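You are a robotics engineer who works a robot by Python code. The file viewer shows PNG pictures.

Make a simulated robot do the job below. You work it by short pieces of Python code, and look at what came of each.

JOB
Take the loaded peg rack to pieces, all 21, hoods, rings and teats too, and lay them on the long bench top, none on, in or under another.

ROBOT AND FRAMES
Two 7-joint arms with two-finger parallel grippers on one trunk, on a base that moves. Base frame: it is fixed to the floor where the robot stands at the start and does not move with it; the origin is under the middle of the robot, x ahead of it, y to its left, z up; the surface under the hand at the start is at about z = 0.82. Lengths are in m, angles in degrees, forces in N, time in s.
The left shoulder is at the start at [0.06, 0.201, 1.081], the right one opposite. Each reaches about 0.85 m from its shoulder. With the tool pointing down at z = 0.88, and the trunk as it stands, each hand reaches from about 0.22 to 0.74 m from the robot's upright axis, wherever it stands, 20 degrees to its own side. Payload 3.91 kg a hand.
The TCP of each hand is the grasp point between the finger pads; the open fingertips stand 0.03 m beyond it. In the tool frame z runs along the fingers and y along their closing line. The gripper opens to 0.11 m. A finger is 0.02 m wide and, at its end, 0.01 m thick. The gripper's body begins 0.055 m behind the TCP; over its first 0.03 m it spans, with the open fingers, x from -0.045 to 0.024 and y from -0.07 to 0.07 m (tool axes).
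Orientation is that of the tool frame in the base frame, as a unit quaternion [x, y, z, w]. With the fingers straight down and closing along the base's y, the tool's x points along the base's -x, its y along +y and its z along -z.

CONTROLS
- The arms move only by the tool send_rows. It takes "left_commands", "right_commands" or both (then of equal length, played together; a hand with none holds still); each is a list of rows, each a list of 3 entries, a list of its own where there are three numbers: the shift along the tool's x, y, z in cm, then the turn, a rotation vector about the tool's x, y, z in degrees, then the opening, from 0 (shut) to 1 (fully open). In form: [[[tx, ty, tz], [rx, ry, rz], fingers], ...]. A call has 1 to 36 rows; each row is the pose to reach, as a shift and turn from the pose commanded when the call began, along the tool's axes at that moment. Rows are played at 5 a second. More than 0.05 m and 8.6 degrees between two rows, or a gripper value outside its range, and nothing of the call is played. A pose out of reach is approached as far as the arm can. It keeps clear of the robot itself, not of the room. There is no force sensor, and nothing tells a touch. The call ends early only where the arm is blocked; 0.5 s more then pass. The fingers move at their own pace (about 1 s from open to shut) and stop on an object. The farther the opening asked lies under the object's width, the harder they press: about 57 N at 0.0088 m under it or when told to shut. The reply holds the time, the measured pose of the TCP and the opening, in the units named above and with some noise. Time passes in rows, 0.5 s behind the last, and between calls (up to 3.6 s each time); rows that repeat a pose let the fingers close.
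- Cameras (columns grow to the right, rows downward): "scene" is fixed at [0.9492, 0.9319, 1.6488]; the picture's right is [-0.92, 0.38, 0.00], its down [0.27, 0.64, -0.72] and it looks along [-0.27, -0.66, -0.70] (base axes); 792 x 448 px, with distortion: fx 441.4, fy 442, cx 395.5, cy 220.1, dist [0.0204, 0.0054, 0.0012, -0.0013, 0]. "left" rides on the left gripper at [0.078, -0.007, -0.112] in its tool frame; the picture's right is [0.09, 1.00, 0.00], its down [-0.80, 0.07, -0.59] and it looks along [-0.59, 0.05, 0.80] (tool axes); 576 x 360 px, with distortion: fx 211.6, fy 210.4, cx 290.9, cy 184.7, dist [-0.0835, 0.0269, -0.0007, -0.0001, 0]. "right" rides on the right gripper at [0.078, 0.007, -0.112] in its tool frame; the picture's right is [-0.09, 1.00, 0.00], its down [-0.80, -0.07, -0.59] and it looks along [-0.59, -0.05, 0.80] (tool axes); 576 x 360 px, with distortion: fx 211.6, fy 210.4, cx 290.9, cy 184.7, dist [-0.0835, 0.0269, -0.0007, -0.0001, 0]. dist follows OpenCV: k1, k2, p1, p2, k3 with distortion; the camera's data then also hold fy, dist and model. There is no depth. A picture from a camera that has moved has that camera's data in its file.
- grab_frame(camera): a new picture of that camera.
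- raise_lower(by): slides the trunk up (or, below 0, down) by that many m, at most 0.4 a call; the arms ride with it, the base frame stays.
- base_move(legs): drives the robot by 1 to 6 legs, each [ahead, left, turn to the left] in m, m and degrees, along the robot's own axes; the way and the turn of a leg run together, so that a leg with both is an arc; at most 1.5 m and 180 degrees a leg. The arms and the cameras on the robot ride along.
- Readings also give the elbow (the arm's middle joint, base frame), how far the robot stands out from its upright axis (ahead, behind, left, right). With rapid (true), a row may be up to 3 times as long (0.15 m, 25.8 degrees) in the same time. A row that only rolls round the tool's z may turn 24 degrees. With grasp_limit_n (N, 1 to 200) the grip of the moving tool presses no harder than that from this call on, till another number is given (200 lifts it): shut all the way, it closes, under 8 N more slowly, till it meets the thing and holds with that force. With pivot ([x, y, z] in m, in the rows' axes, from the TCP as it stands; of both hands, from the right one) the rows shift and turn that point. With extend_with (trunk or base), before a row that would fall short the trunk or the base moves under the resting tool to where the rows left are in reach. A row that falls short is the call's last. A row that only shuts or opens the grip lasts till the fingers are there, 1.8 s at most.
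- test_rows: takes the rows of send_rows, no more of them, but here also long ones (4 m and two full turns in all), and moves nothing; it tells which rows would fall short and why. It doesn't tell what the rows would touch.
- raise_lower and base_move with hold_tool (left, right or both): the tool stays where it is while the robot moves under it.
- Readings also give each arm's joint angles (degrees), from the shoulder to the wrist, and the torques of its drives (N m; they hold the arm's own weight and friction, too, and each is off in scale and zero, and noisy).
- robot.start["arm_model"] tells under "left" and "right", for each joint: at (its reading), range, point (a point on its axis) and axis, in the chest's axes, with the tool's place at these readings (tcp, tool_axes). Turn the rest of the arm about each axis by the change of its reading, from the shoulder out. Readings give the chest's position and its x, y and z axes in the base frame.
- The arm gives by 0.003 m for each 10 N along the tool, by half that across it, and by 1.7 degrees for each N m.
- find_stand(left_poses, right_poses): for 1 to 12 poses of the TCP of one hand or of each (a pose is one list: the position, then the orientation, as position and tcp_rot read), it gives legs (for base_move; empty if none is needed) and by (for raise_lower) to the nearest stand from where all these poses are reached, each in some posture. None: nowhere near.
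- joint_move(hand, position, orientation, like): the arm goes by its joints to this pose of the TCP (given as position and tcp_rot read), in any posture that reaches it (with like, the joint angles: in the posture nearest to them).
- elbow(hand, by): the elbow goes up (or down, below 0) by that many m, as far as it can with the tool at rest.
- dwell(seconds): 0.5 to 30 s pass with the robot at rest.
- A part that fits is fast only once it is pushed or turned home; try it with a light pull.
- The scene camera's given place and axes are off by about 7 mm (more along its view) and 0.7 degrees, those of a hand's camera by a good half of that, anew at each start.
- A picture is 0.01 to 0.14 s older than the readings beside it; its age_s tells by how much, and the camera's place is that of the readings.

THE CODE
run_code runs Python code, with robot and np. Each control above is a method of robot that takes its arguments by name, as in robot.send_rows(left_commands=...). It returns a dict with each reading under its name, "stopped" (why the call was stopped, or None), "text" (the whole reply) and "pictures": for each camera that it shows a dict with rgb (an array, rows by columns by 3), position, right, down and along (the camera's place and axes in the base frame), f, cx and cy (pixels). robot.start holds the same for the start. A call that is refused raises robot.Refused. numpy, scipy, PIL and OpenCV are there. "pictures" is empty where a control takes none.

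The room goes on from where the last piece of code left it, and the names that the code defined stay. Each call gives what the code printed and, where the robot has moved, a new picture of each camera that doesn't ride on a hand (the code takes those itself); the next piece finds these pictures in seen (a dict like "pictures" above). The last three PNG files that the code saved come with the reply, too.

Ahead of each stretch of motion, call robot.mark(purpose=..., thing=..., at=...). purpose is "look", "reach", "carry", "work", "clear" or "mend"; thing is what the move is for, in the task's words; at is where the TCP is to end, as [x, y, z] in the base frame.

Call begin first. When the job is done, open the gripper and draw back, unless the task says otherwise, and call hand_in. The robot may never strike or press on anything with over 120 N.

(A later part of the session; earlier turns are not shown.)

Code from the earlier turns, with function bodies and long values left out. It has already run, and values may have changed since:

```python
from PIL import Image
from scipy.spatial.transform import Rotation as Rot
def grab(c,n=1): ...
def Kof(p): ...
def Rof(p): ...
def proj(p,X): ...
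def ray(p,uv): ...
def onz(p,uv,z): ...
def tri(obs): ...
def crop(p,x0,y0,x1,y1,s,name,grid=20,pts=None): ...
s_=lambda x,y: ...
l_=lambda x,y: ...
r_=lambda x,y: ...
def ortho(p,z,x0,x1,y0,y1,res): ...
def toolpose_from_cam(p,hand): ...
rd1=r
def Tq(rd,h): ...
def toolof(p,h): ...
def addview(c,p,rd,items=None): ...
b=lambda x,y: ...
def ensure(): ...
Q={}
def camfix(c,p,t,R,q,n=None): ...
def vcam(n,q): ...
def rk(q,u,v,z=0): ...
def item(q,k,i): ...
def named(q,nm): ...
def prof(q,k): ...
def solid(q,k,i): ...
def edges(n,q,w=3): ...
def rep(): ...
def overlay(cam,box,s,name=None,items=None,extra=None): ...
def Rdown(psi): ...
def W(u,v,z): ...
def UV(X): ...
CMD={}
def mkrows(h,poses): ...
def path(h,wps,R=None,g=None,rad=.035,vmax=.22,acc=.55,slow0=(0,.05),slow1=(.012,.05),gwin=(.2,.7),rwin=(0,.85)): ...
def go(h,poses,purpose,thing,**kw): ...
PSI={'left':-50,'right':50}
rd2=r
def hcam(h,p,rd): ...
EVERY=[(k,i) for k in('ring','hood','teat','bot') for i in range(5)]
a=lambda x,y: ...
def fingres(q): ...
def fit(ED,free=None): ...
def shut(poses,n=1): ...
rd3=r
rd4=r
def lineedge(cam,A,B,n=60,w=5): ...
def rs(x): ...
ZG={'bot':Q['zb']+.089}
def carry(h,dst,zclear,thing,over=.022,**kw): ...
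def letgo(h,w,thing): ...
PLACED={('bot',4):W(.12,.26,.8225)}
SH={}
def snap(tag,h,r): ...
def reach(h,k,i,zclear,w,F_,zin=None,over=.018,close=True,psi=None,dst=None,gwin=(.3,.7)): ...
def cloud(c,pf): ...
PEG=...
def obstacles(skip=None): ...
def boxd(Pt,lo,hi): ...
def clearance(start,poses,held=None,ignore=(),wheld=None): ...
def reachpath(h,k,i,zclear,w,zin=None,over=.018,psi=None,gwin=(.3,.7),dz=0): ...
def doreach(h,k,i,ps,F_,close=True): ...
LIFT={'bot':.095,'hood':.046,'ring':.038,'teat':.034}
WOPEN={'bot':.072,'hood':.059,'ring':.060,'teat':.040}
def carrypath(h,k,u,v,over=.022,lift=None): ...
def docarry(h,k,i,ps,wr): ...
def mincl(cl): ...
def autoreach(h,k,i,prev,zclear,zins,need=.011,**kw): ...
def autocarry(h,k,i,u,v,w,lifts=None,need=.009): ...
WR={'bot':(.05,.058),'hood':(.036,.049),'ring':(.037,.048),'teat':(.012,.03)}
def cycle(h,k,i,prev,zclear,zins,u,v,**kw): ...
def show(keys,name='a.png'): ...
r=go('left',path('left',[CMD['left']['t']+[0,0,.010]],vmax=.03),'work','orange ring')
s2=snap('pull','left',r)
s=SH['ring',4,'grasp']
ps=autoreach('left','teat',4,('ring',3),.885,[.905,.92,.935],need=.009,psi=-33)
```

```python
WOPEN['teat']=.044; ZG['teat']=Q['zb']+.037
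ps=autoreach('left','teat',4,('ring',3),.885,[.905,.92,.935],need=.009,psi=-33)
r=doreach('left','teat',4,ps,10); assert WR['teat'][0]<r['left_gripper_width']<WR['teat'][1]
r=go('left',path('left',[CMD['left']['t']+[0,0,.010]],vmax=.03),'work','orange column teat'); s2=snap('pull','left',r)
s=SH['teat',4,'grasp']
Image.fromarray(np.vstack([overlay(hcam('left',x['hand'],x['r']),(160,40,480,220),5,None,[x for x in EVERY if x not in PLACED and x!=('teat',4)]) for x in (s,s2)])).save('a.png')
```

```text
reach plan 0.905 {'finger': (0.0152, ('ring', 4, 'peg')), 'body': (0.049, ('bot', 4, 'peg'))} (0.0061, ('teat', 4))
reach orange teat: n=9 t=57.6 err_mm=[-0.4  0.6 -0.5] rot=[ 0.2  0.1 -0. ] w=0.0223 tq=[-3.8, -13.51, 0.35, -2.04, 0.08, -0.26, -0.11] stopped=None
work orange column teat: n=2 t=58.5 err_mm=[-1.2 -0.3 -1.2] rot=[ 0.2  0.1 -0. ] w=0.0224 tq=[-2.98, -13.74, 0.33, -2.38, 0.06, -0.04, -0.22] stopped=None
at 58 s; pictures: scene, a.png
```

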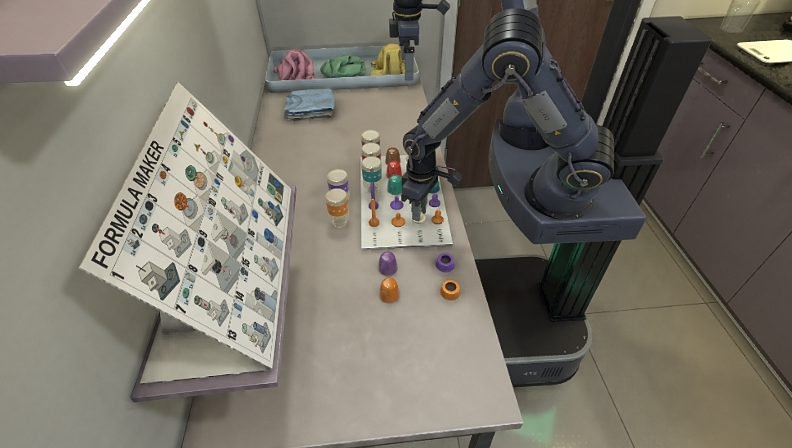

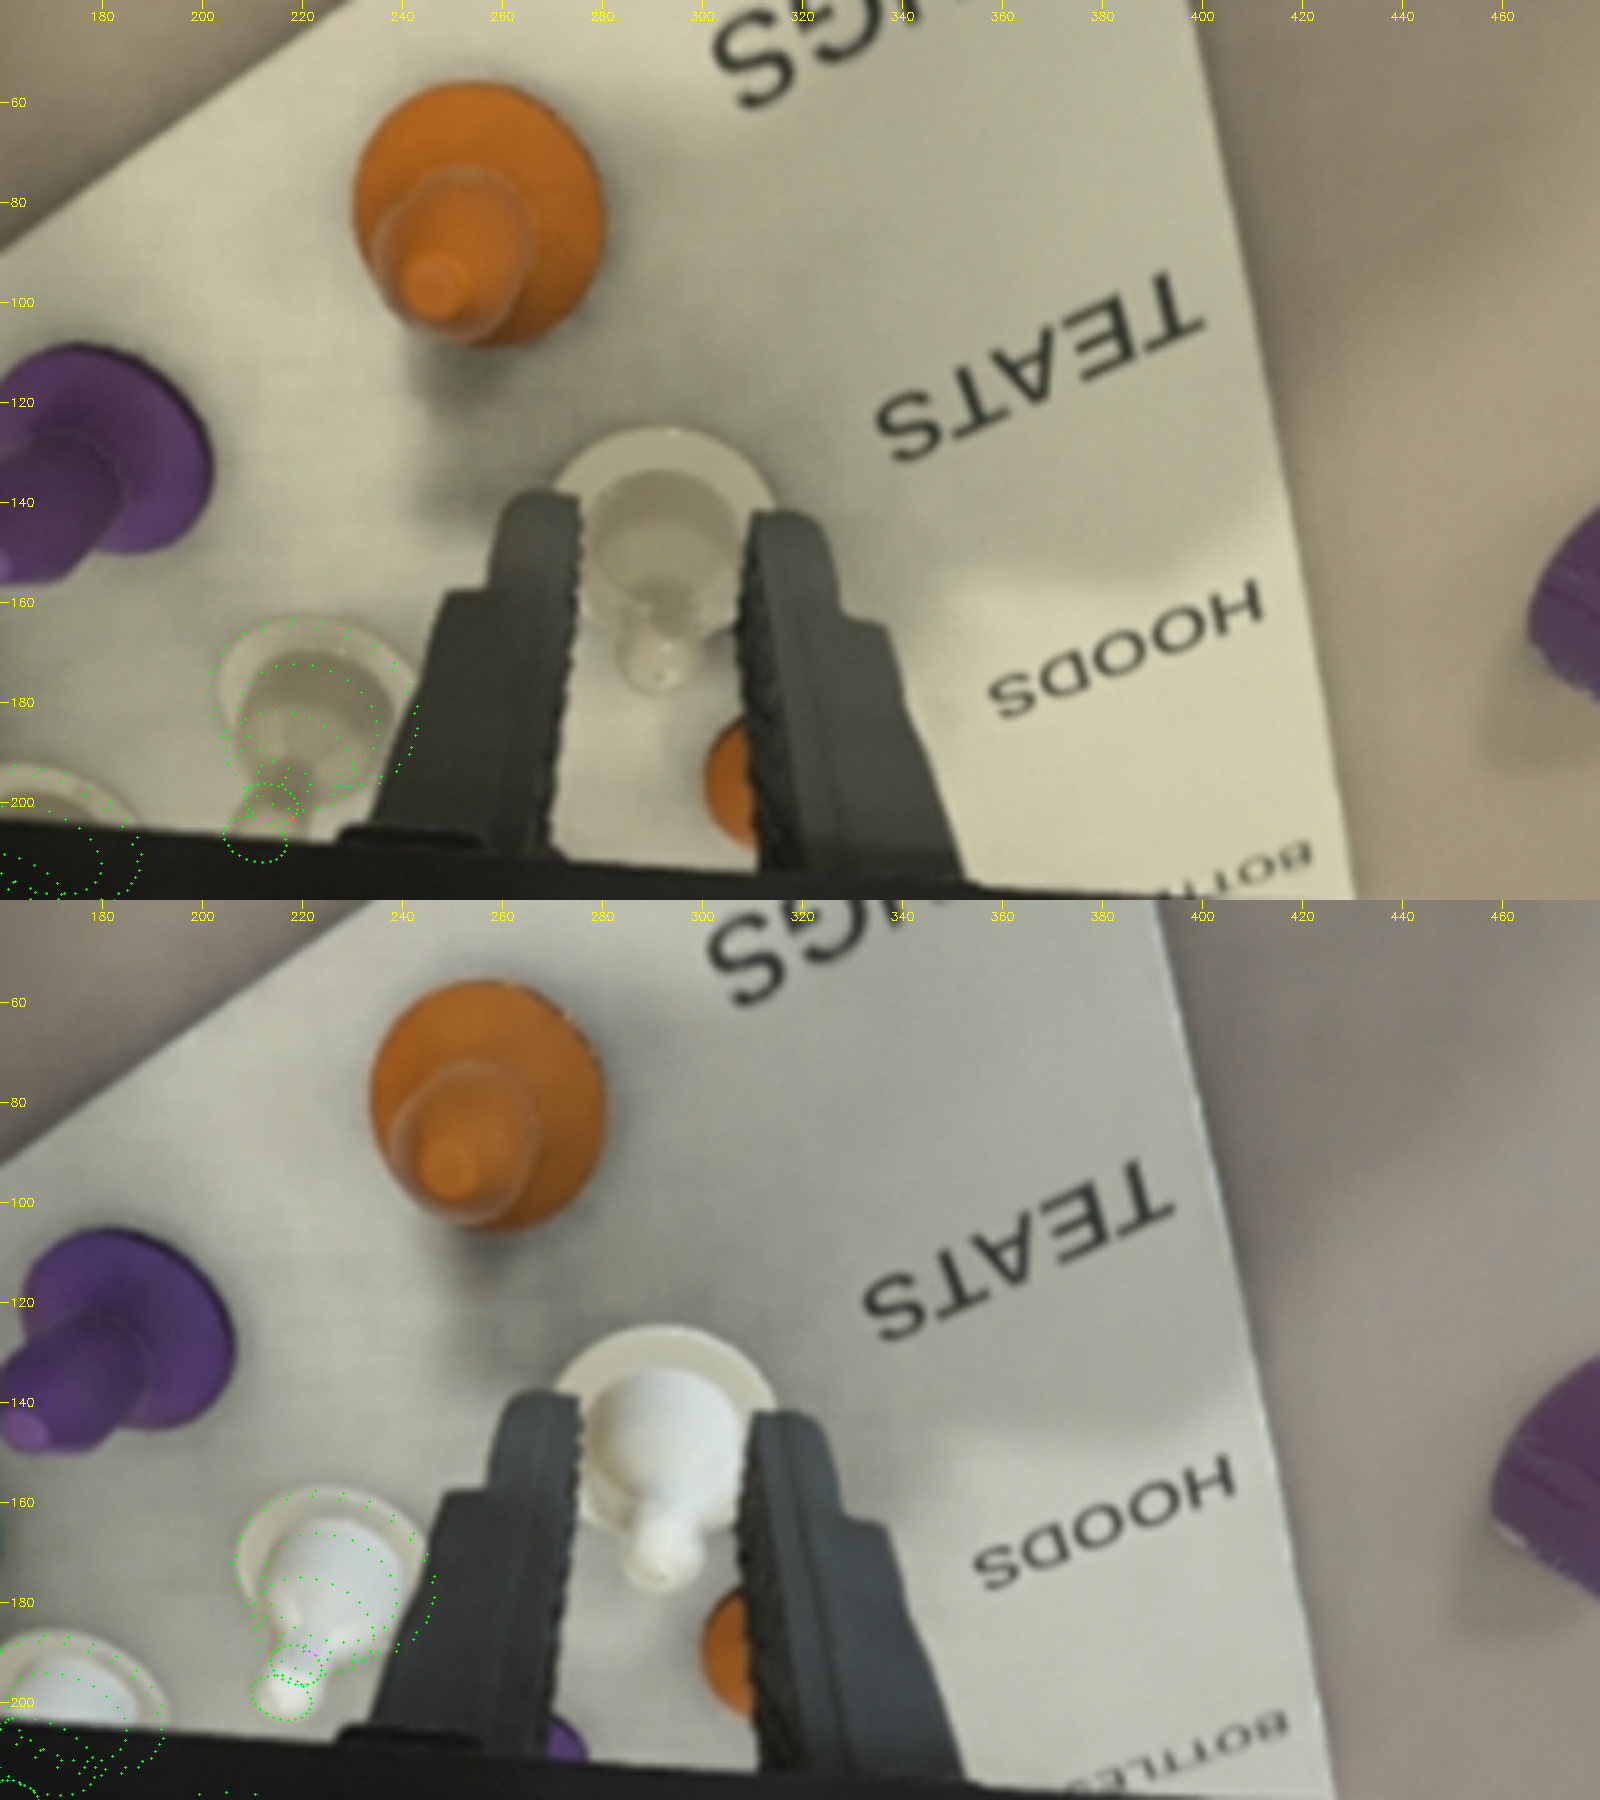

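```python
LIFT['teat']=.04
docarry('left','teat',4,autocarry('left','teat',4,.36,0.068,.0224),WR['teat'])
cycle('left','teat',3,('teat',4),.905,[.91,.92,.935],.28,0.068,need=.009,psi=-33)
show([('teat',4),('teat',3)])
```

```text
no 0.04 {'finger': (0.0054, ('teat', 4, 'peg')), 'body': (0.0476, ('hood', 4)), 'held': (0.0054, ('teat', 4, 'peg'))} {'finger': (0.0251, ('ring', 4)), 'body': (0.0476, ('hood', 4))}
carry plan 0.055 {'finger': (0.0053, ('teat', 4, 'peg')), 'body': (0.0476, ('hood', 4)), 'held': (0.0182, ('ring', 4, 'peg'))} (0.0251, ('ring', 4))
carry orange teat: n=11 t=61.0 err_mm=[ 0.8  0.9 -0. ] rot=[ 0.1 -0.  -0. ] w=0.0224 tq=[-3.03, -14.78, 0.22, -2.5, 0.13, -0.07, -0.2] stopped=None
clear orange teat: n=1 t=62.0 err_mm=[0.2 0.5 1.4] rot=[ 0.2  0.1 -0. ] w=0.0443 tq=[-3.51, -14.72, 0.08, -2.29, 0.01, -0.13, -0.15] stopped=None
reach plan 0.91 {'finger': (0.0153, ('ring', 3, 'peg')), 'body': (0.0472, ('bot', 4, 'peg'))} (0.0061, ('teat', 3))
reach purple teat: n=12 t=66.7 err_mm=[-0.4  0.3  0.9] rot=[ 0.3  0.  -0. ] w=0.0224 tq=[-3.36, -14.08, 0.33, -1.65, 0.15, -0.08, -0.18] stopped=None
carry plan 0.04 {'finger': (0.0023, ('teat', 3, 'peg')), 'body': (0.0476, ('hood', 3)), 'held': (0.0157, ('ring', 3, 'peg'))} (0.0251, ('ring', 3))
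carry purple teat: n=10 t=69.1 err_mm=[-0.3  0.8  1. ] rot=[ 0.2  0.1 -0. ] w=0.0224 tq=[-3.48, -12.22, -0.35, -1.02, -0.06, -0.26, -0.15] stopped=None
clear purple teat: n=1 t=70.1 err_mm=[0.4 0.9 0.1] rot=[ 0.3  0.  -0. ] w=0.0442 tq=[-3.46, -14.28, 0.14, -1.93, 0.02, -0.13, -0.1] stopped=None
at 70 s; pictures: scene, a.png
```

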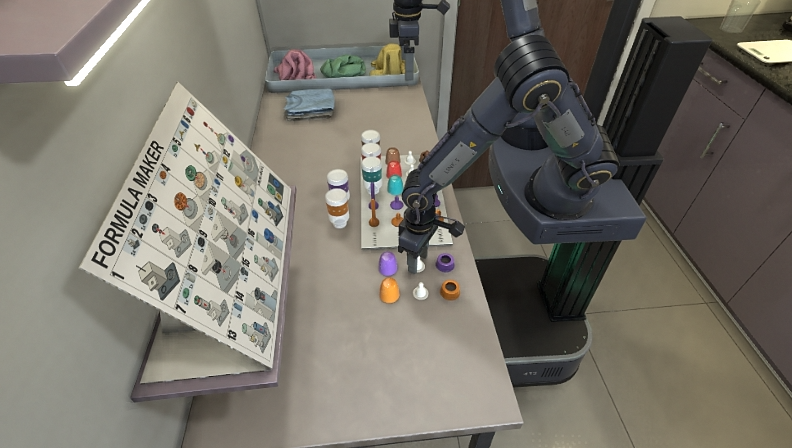

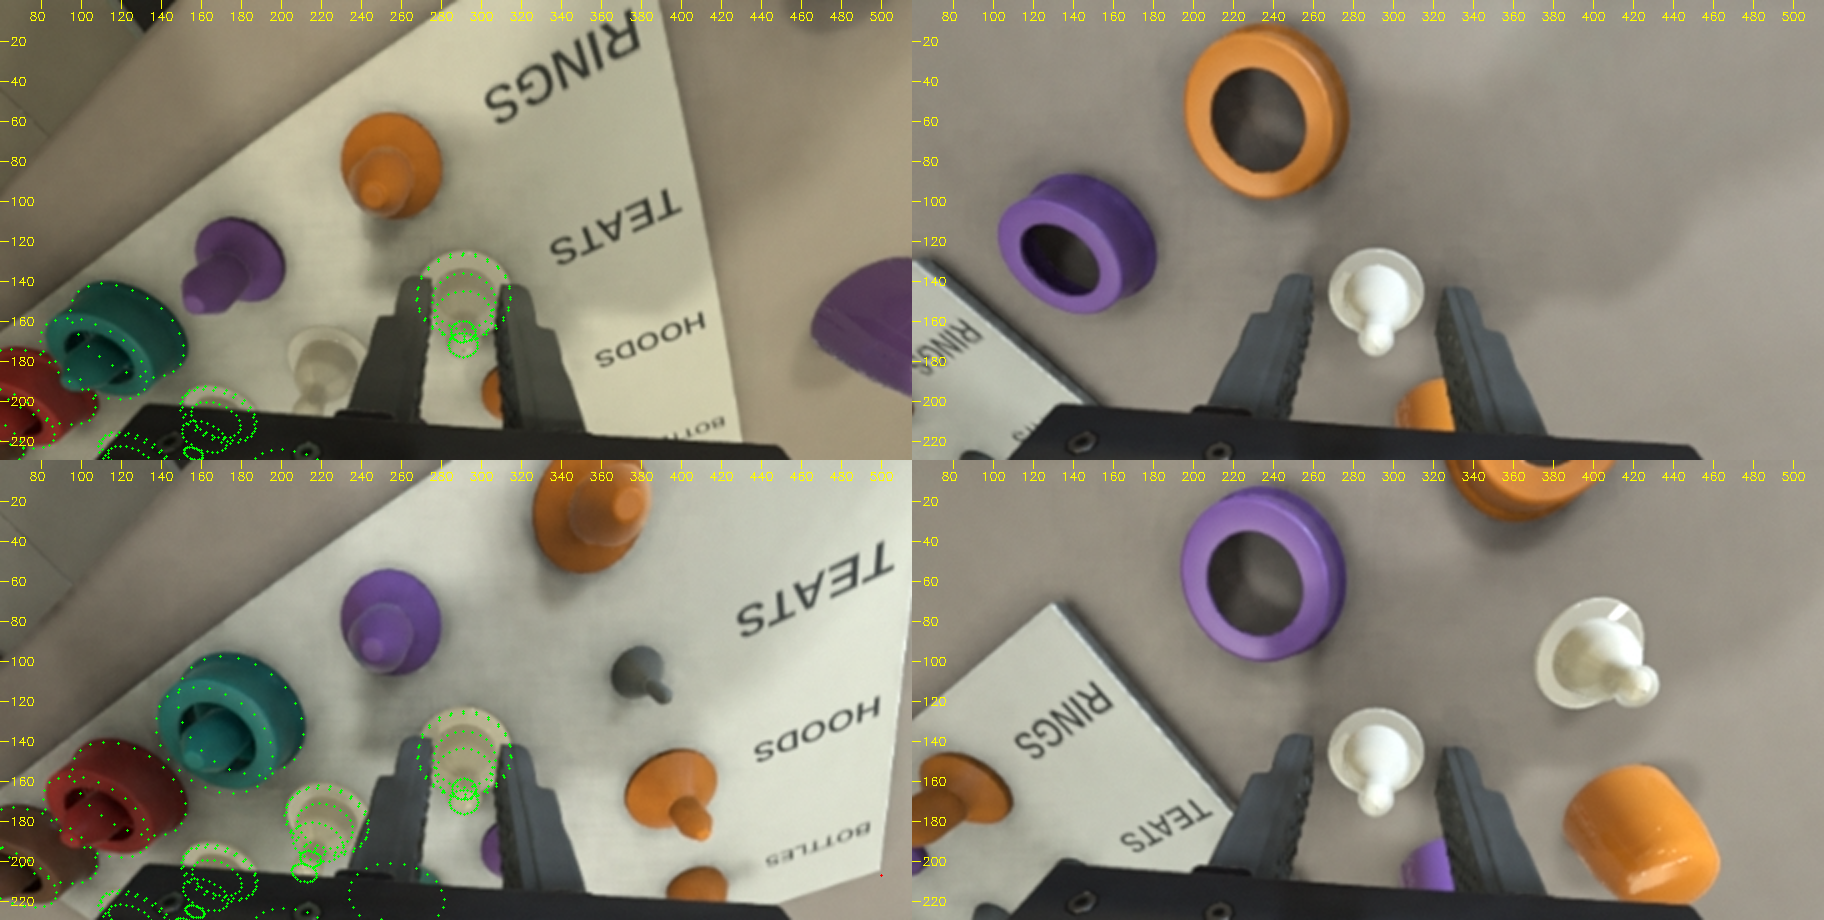

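```python
t=CMD['left']['t']
ps=path('left',[[t[0],t[1],.96],W(.36,-.01,1.04)],None,1.0,rad=.04,slow1=(0,.1),gwin=(.35,.95)); print(clearance(CMD['left'],ps))
r=go('left',ps,'clear','purple column teat')
# better estimate of the right hand's resting pose from all readings so far
RD=[rd1,rd2,rd3,rd4,r]+[s['r'] for s in SH.values()]
tt=np.array([x['right_position'] for x in RD]); print(tt.mean(0),tt.std(0),CMD['right']['t'],r['chest position'])
CMD['right']=dict(t=tt.mean(0),R=Rot.from_quat([x['right_tcp_rot'] for x in RD]).mean().as_matrix(),g=1.0)
b0=item(Q,'bot',0)
ps=path('right',[b0+[0,0,.19],b0+[0,0,.152]],Rdown(50),.072/.11,slow1=(0,.1)); print(clearance(CMD['right'],ps))
r=go('right',ps,'reach','brown bottle'); rd7=r
P7={c:grab(c,3) for c in ['scene','left','right']}
overlay(hcam('right',P7['right'],r),(0,0,576,260),3,'a.png',[x for x in EVERY if x not in PLACED])
crop(P7['left'],0,0,576,260,2,'b.png');
```

```text
{'finger': (0.0082, ('teat', 3)), 'body': (0.0503, ('hood', 3))}
clear purple column teat: n=8 t=72.1 err_mm=[-2.   0.6  2. ] rot=[ 0.   0.1 -0. ] w=0.1098 tq=[-0.95, -8.51, 0.31, -4.17, -0.1, -0.06, -0.16] stopped=None
[ 0.5167 -0.0891  1.1508] [0.0008 0.0007 0.0005] [ 0.518  -0.0897  1.1502] [0.1696, 0.1882, 1.0809]
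{'finger': (0.0238, ('bot', 0)), 'body': (0.107, ('bot', 0))}
reach brown bottle: n=9 t=74.8 err_mm=[-2.  -1.3  1.4] rot=[-0.1  0.1 -0.1] w=0.0717 tq=[-5.63, -14.48, 5.01, -3.26, 0.04, 0.0, 0.01] stopped=None
at 75 s; pictures: scene, a.png, b.png
```

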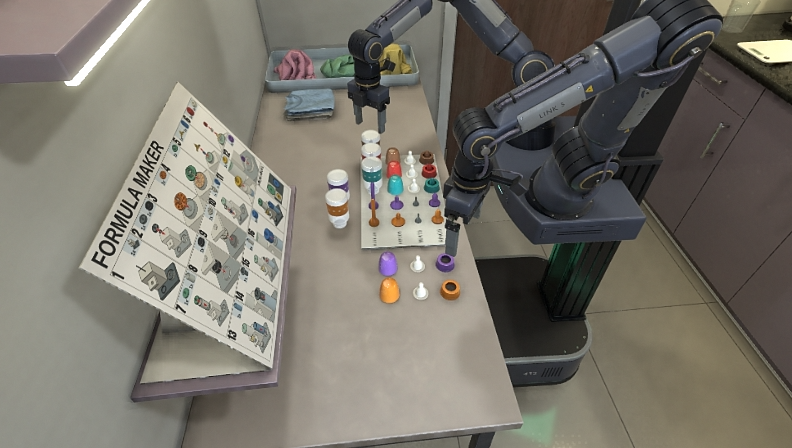

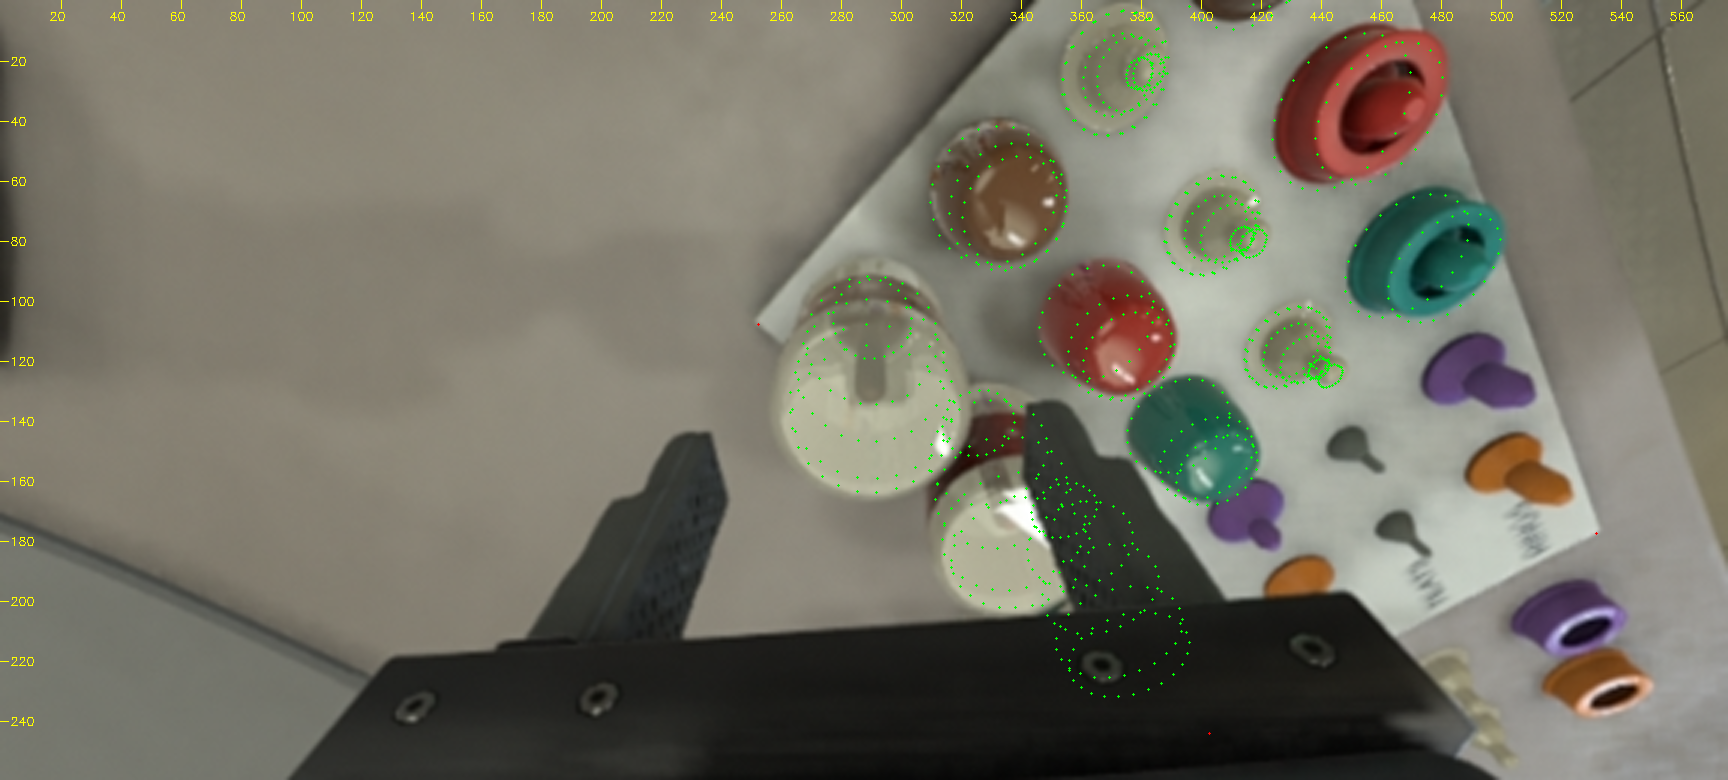

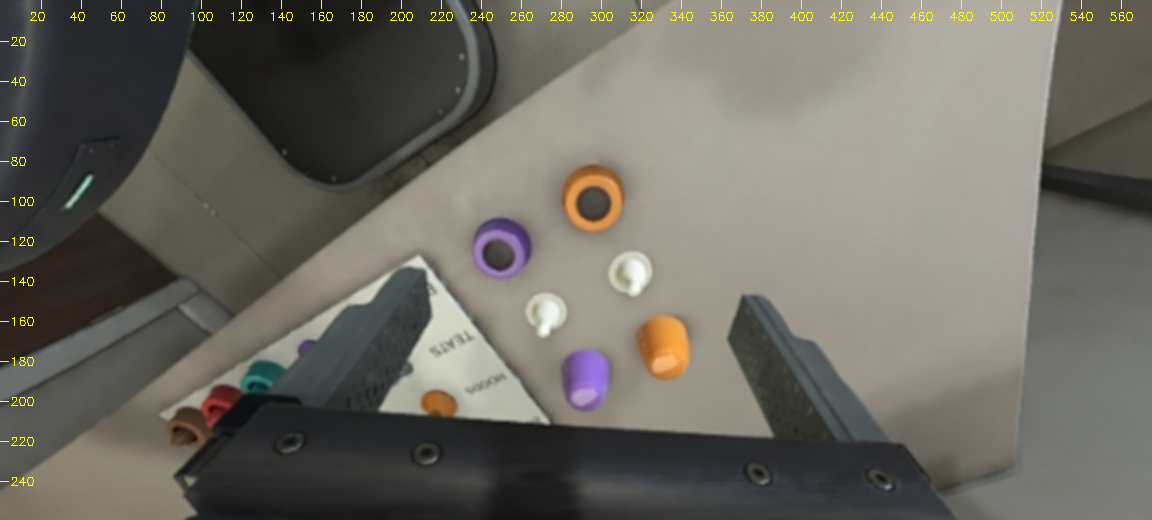

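```python
CMD['right']['t']=CMD['right']['t']+np.array([-.001,-.0005,.0005])
X=item(Q,'bot',0).copy(); X[2]=ZG['bot']
ps=path('right',[X+[0,0,.035],X],rad=.02,slow1=(.005,.06)); print(clearance(CMD['right'],ps))
r=doreach('right','bot',0,ps,20); w=r['right_gripper_width']; assert WR['bot'][0]<w<WR['bot'][1]
docarry('right','bot',0,autocarry('right','bot',0,-.20,.26,w),WR['bot'])
cycle('right','bot',1,('bot',0),.976,[.976,.99],-.12,.26,need=.009)
show([('bot',0),('bot',1)])
```

```text
{'finger': (0.009, ('bot', 0)), 'body': (0.044, ('bot', 0))}
reach brown bottle: n=5 t=77.7 err_mm=[-0.7 -0.2  2.2] rot=[-0.3  0.2  0.1] w=0.0545 tq=[-5.93, -14.21, 5.15, -2.33, 0.15, -0.13, 0.02] stopped=None
carry plan 0.095 {'finger': (0.0122, ('bot', 1)), 'body': (0.0474, ('bot', 1)), 'held': (0.0109, ('bot', 0, 'peg'))} (0.0817, ('bot', 1))
carry brown bottle: n=10 t=80.0 err_mm=[0.4 1.  1.2] rot=[-0.3  0.2  0.1] w=0.0545 tq=[-6.88, -16.66, 4.09, -2.77, 0.1, -0.01, 0.05] stopped=None
clear brown bottle: n=1 t=80.7 err_mm=[0.1 0.4 0.2] rot=[-0.3  0.2  0.1] w=0.0718 tq=[-6.96, -17.41, 5.26, -3.06, -0.01, 0.04, 0.06] stopped=None
reach plan 0.976 {'finger': (0.0126, ('bot', 2)), 'body': (0.044, ('bot', 2))} (0.008, ('bot', 1))
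reach red bottle: n=10 t=85.1 err_mm=[-1.   2.9 -0.4] rot=[-0.2 -0.1  0.2] w=0.0546 tq=[-5.12, -14.67, 4.44, -2.64, -0.1, 0.05, 0.05] stopped=None
carry plan 0.095 {'finger': (0.0126, ('bot', 2)), 'body': (0.0452, ('bot', 0)), 'held': (0.0098, ('bot', 1, 'peg'))} (0.0233, ('bot', 0))
carry red bottle: n=10 t=87.4 err_mm=[1.2 0.2 2.5] rot=[-0.2 -0.1  0.2] w=0.0546 tq=[-6.98, -17.7, 5.15, -3.06, -0.03, -0.02, 0.11] stopped=None
clear red bottle: n=1 t=88.2 err_mm=[ 0.8 -0.1  2.5] rot=[-0.3  0.   0.2] w=0.0716 tq=[-7.29, -16.76, 4.94, -3.09, -0.05, 0.06, 0.05] stopped=None
at 88 s; pictures: scene, a.png
```

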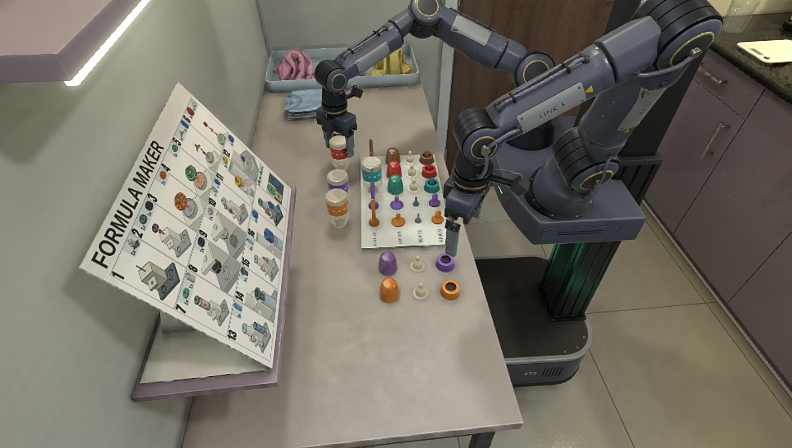

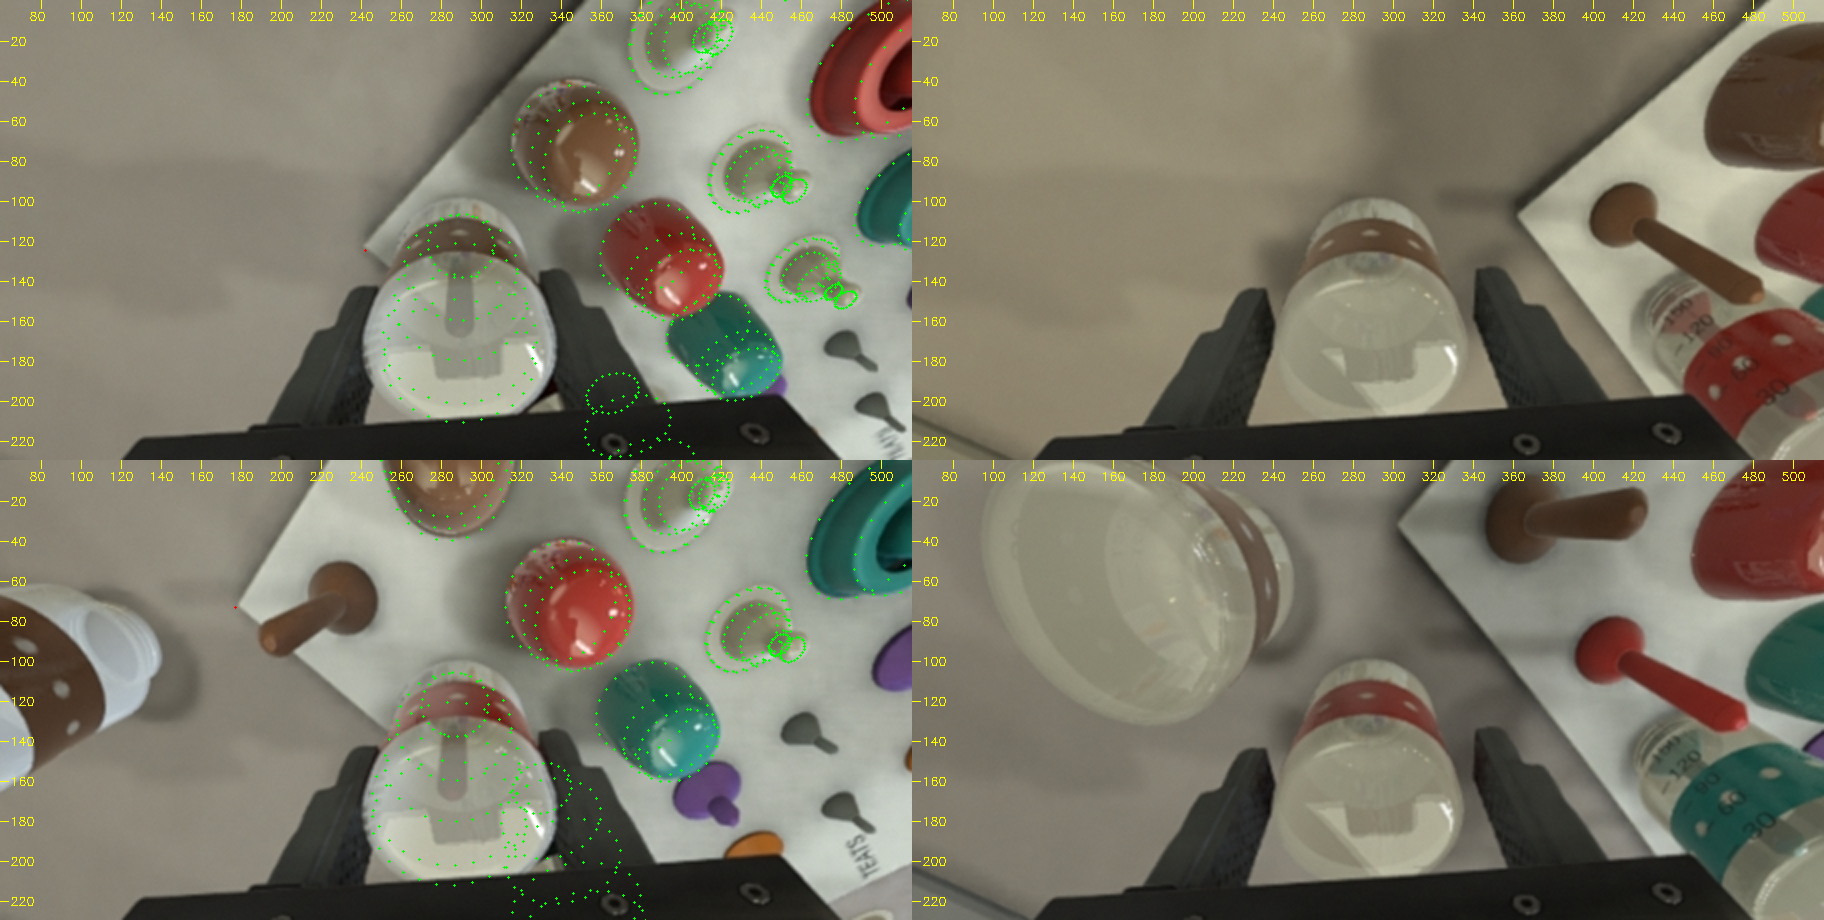

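```python
CMD['right']['t']=CMD['right']['t']+np.array([0,.0005,.001])
cycle('right','bot',2,('bot',1),.976,[.976,.99],-.04,.26,need=.009)
cycle('right','hood',0,('bot',2),.976,[.976,.99],-.39,.145,need=.009)
show([('bot',2),('hood',0)])
```

```text
reach plan 0.976 {'finger': (0.0232, ('hood', 2)), 'body': (0.0493, ('bot', 0))} (0.0072, ('bot', 2))
reach teal bottle: n=10 t=92.1 err_mm=[1.2 2.1 0.7] rot=[-0.   0.1  0.2] w=0.0546 tq=[-6.67, -15.24, 5.01, -3.45, 0.02, 0.09, 0.06] stopped=None
  no 0.095 {'finger': (0.0223, ('bot', 2, 'peg')), 'body': (0.044, ('bot', 3)), 'held': (0.0082, ('bot', 2, 'peg'))} {'finger': (0.0233, ('bot', 3)), 'body': (0.044, ('bot', 3))}
carry plan 0.11 {'finger': (0.0223, ('bot', 2, 'peg')), 'body': (0.044, ('bot', 3)), 'held': (0.0139, ('hood', 2))} (0.0233, ('bot', 3))
carry teal bottle: n=11 t=94.7 err_mm=[ 0.   0.5 -0.1] rot=[-0.  0. -0.] w=0.0548 tq=[-7.99, -17.49, 4.17, -3.14, 0.0, -0.04, 0.06] stopped=None
clear teal bottle: n=1 t=95.4 err_mm=[-0.2  0.  -0.5] rot=[-0.   0.1 -0. ] w=0.0719 tq=[-7.56, -17.3, 4.84, -3.32, -0.03, 0.12, 0.06] stopped=None
reach plan 0.976 {'finger': (0.0138, ('teat', 0)), 'body': (0.015, ('bot', 0, 'peg'))} (0.0084, ('hood', 0))
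reach brown hood: n=12 t=99.5 err_mm=[ 0.1  1.8 -0.2] rot=[-0.1  0.1 -0. ] w=0.043 tq=[-5.99, -12.98, 5.1, -2.34, 0.07, 0.12, 0.06] stopped=None
carry plan 0.046 {'finger': (0.0129, ('hood', 0, 'peg')), 'body': (0.0185, ('bot', 0, 'peg')), 'held': (0.0127, ('teat', 0))} (0.1815, ('bot', 0))
carry brown hood: n=11 t=102.1 err_mm=[-0.8 -0.6 -0.7] rot=[ 0.  -0.1  0.2] w=0.043 tq=[-4.54, -16.09, 4.81, -2.54, -0.04, -0.06, 0.07] stopped=None
clear brown hood: n=1 t=102.9 err_mm=[-0.4 -1.1 -1.8] rot=[ 0.  -0.1  0.2] w=0.0592 tq=[-5.05, -16.14, 5.24, -2.75, 0.0, 0.0, 0.03] stopped=None
at 103 s; pictures: scene, a.png
```

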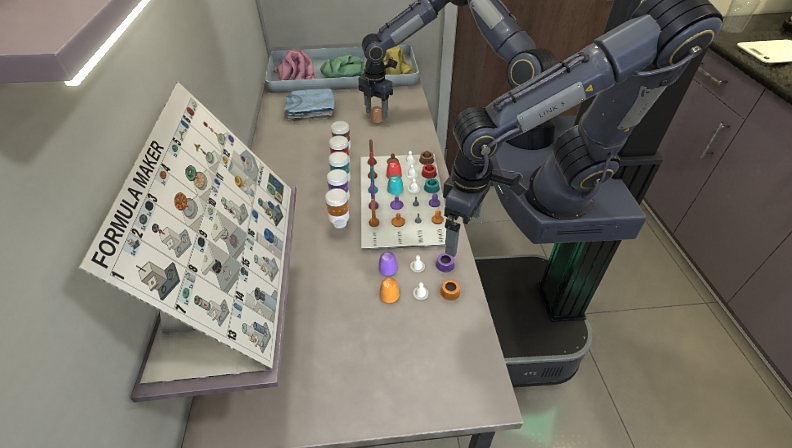

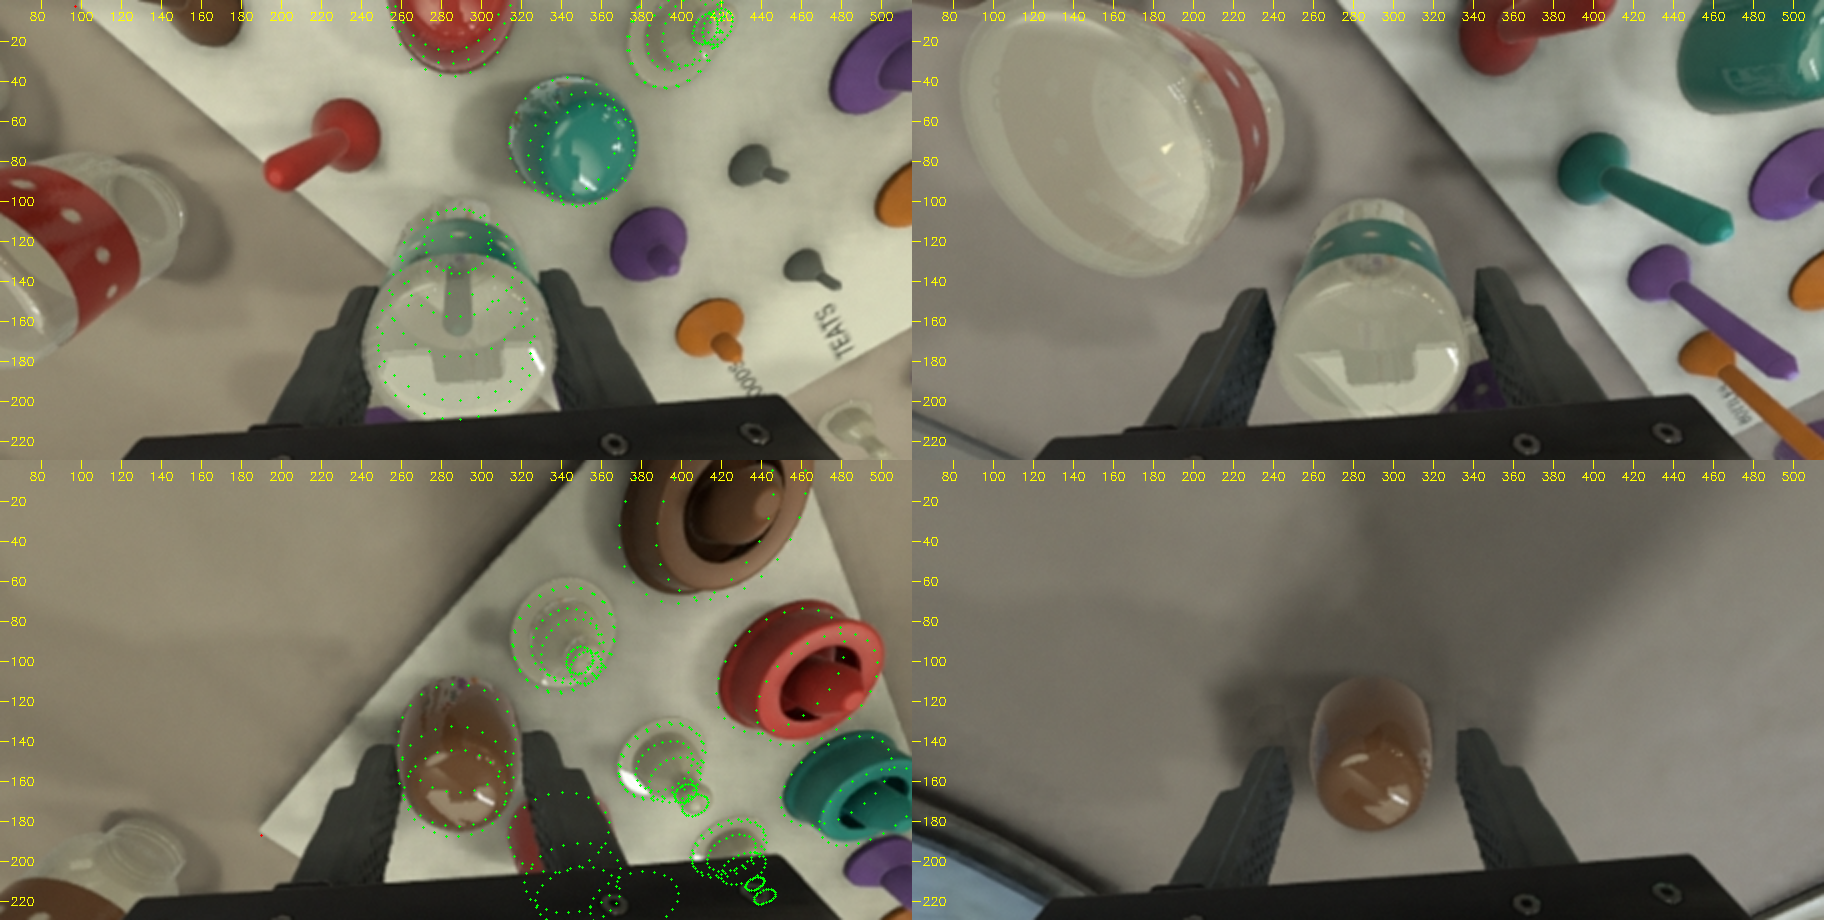

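```python
OFF={'left':np.zeros(3),'right':Rdown(50)[:,0]*.0022}
def reachpath(h,k,i,zclear,w,zin=None,over=.018,psi=None,gwin=(.3,.7),dz=0):
    t=CMD[h]['t']; X=item(Q,k,i).copy(); X[2]=ZG[k]+dz; X=X+OFF[h]; zin=zclear if zin is None else zin
    return path(h,[[t[0],t[1],zclear+over],[X[0],X[1],zin+over],X],Rdown(PSI[h] if psi is None else psi),w/.11,rad=[(over,.05),(.05,over)],slow1=(.006,.06),gwin=gwin,rwin=(.25,.75))
cycle('right','hood',1,('hood',0),.912,[.92,.935,.95,.965],-.31,.145,need=.009)
cycle('right','hood',2,('hood',1),.912,[.92,.935,.95,.965],-.23,.145,need=.009)
show([('hood',1),('hood',2)])
```

```text
reach plan 0.92 {'finger': (0.0113, ('teat', 1)), 'body': (0.015, ('bot', 1, 'peg'))} (0.0084, ('hood', 1))
reach red hood: n=13 t=107.5 err_mm=[ 1.5 -2.  -0.6] rot=[-0.2  0.3 -0. ] w=0.0433 tq=[-5.77, -13.47, 4.76, -2.54, 0.05, 0.03, 0.02] stopped=None
carry plan 0.046 {'finger': (0.0129, ('hood', 1, 'peg')), 'body': (0.0183, ('bot', 1, 'peg')), 'held': (0.0113, ('teat', 1))} (0.0311, ('hood', 0))
carry red hood: n=11 t=110.2 err_mm=[-0.2 -1.3 -0.4] rot=[-0.1 -0.   0.2] w=0.0432 tq=[-5.1, -15.64, 4.61, -2.43, -0.07, -0.06, 0.07] stopped=None
clear red hood: n=1 t=110.9 err_mm=[-0.3 -1.3 -0.1] rot=[ 0.  -0.   0.2] w=0.0589 tq=[-5.4, -14.89, 4.67, -2.65, 0.04, 0.01, 0.04] stopped=None
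  no 0.92 {'finger': (0.008, ('bot', 0, 'peg')), 'body': (0.015, ('bot', 2, 'peg'))} (0.008, ('bot', 0, 'peg'))
  no 0.935 {'finger': (0.0076, ('bot', 0, 'peg')), 'body': (0.015, ('bot', 2, 'peg'))} (0.0076, ('bot', 0, 'peg'))
reach plan 0.95 {'finger': (0.0101, ('bot', 0, 'peg')), 'body': (0.015, ('bot', 2, 'peg'))} (0.0084, ('hood', 2))
reach teal hood: n=14 t=115.6 err_mm=[-0.4 -1.  -0.9] rot=[ 0.  -0.1  0.2] w=0.0429 tq=[-6.16, -14.77, 4.92, -2.44, -0.08, -0.03, 0.02] stopped=None
  no 0.046 {'finger': (0.0074, ('bot', 0, 'peg')), 'body': (0.0181, ('bot', 2, 'peg')), 'held': (0.011, ('teat', 2))} {'finger': (0.0311, ('hood', 1)), 'body': (0.025, ('bot', 0))}
carry plan 0.061 {'finger': (0.0129, ('hood', 2, 'peg')), 'body': (0.0185, ('bot', 2, 'peg')), 'held': (0.011, ('teat', 2))} (0.0311, ('hood', 1))
carry teal hood: n=11 t=118.1 err_mm=[ 0.7  0.3 -0.4] rot=[-0.1 -0.1  0.2] w=0.0429 tq=[-5.79, -14.78, 4.85, -2.36, 0.0, 0.04, 0.04] stopped=None
clear teal hood: n=1 t=119.1 err_mm=[ 0.7  0.5 -0.9] rot=[ 0.  -0.1  0.2] w=0.0591 tq=[-5.44, -14.94, 5.15, -2.54, 0.05, 0.03, -0.02] stopped=None
at 119 s; pictures: scene, a.png
```

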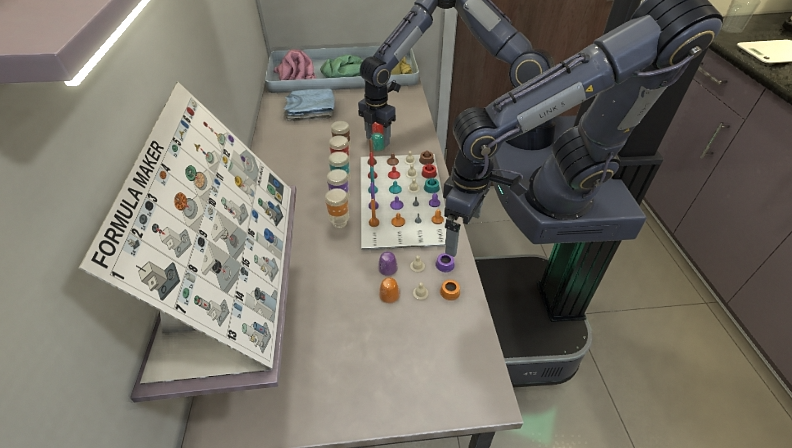

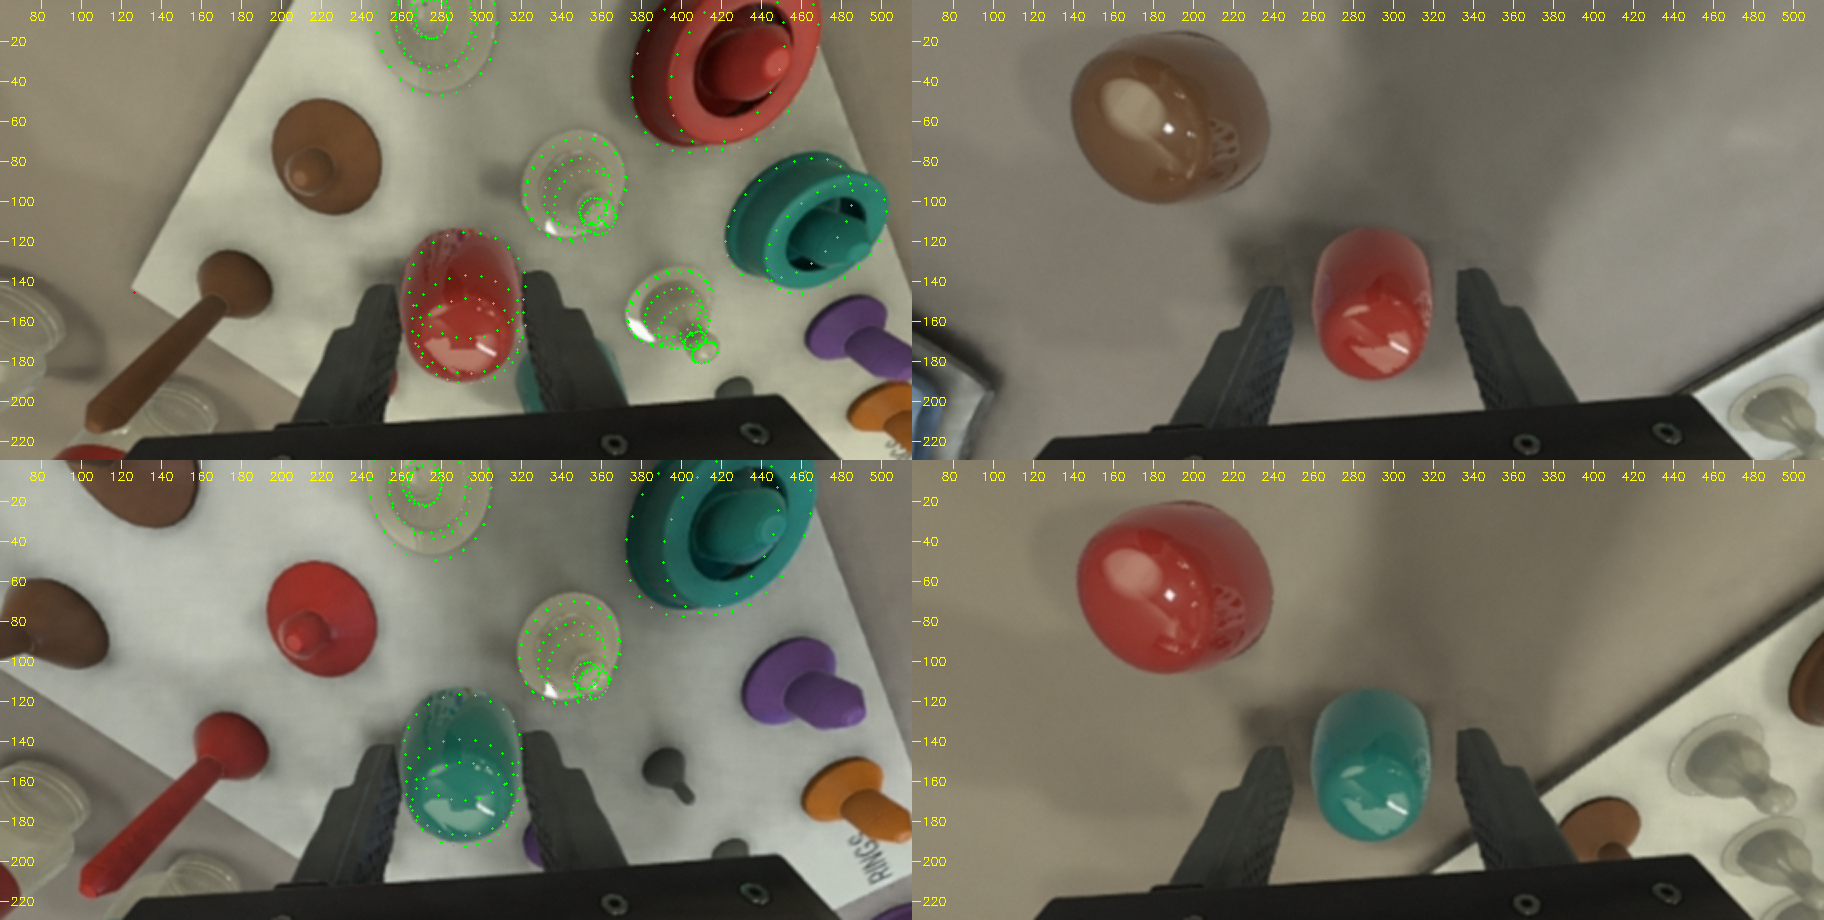

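```python
LIFT['ring']=.045; OFF['right']=Rdown(43)[:,0]*.002+[0,0,.0005]
print([UV([.4176+.2812*y,y,0]).round(3) for y in (-.3,-.2)])
cycle('right','ring',0,('hood',2),.912,[.912,.925,.94],-.39,.015,need=.008,psi=43)
cycle('right','ring',1,('ring',0),.885,[.905,.92,.935],-.31,.015,need=.008,psi=43)
cycle('right','ring',2,('ring',1),.885,[.905,.92,.935],-.23,.015,need=.008,psi=43)
show([('ring',0),('ring',1),('ring',2)])
```

```text
[array([-0.399, -0.046,  0.   ]), array([-0.295, -0.051,  0.   ])]
reach plan 0.912 {'finger': (0.0121, ('teat', 0)), 'body': (0.0254, ('bot', 0))} (0.008, ('ring', 0))
reach brown ring: n=10 t=123.0 err_mm=[-0.3 -0.4  0.4] rot=[-0.2  0.2  0.1] w=0.0421 tq=[-3.41, -11.13, 3.26, -0.62, 0.03, 0.09, 0.03] stopped=None
carry plan 0.045 {'finger': (0.0058, ('ring', 0, 'peg')), 'body': (0.0559, ('teat', 0)), 'held': (0.0122, ('teat', 0))} (0.0735, ('hood', 0))
carry brown ring: n=11 t=125.5 err_mm=[-1.1 -0.6 -0.2] rot=[-0.   0.1  0.2] w=0.0421 tq=[-3.83, -11.75, 3.38, -1.77, -0.08, -0.1, 0.08] stopped=None
clear brown ring: n=1 t=126.3 err_mm=[-0.1 -0.5 -0.8] rot=[-0.   0.2  0.2] w=0.0604 tq=[-2.83, -13.4, 3.77, -1.78, 0.09, -0.06, 0.01] stopped=None
reach plan 0.905 {'finger': (0.0122, ('ring', 1, 'peg')), 'body': (0.0525, ('teat', 1))} (0.008, ('ring', 1))
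reach red ring: n=13 t=131.4 err_mm=[ 2.3  1.  -0.4] rot=[ 0.1  0.  -0.1] w=0.0426 tq=[-5.31, -11.15, 3.88, -1.53, -0.08, 0.09, 0.02] stopped=None
carry plan 0.045 {'finger': (0.0058, ('ring', 1, 'peg')), 'body': (0.0557, ('teat', 1)), 'held': (0.0124, ('teat', 1))} (0.0254, ('ring', 0))
carry red ring: n=11 t=133.8 err_mm=[ 0.3  1.2 -0.7] rot=[ 0.1  0.  -0. ] w=0.0426 tq=[-4.35, -12.68, 3.59, -1.57, -0.08, -0.03, 0.06] stopped=None
clear red ring: n=1 t=134.6 err_mm=[ 0.3  1.1 -1.2] rot=[ 0.1  0.  -0. ] w=0.0596 tq=[-3.94, -11.99, 3.42, -1.75, -0.06, -0.01, 0.11] stopped=None
reach plan 0.905 {'finger': (0.0122, ('ring', 2, 'peg')), 'body': (0.0525, ('teat', 2))} (0.008, ('ring', 2))
reach teal ring: n=12 t=138.8 err_mm=[-3.4  1.9 -0.8] rot=[-0.1  0.1  0.1] w=0.0426 tq=[-4.04, -12.0, 4.24, -1.91, 0.06, 0.13, -0.05] stopped=None
carry plan 0.045 {'finger': (0.0057, ('ring', 2, 'peg')), 'body': (0.0505, ('ring', 0, 'peg')), 'held': (0.0124, ('teat', 2))} (0.0254, ('ring', 1))
carry teal ring: n=11 t=141.5 err_mm=[2.  0.  0.2] rot=[-0.1  0.1  0.1] w=0.0427 tq=[-4.42, -12.07, 4.01, -1.18, 0.04, 0.04, 0.08] stopped=None
clear teal ring: n=1 t=142.4 err_mm=[2.  0.2 0.7] rot=[-0.2  0.2  0.1] w=0.06 tq=[-4.2, -11.2, 3.71, -1.77, 0.01, 0.07, 0.06] stopped=None
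at 142 s; pictures: scene, a.png
```

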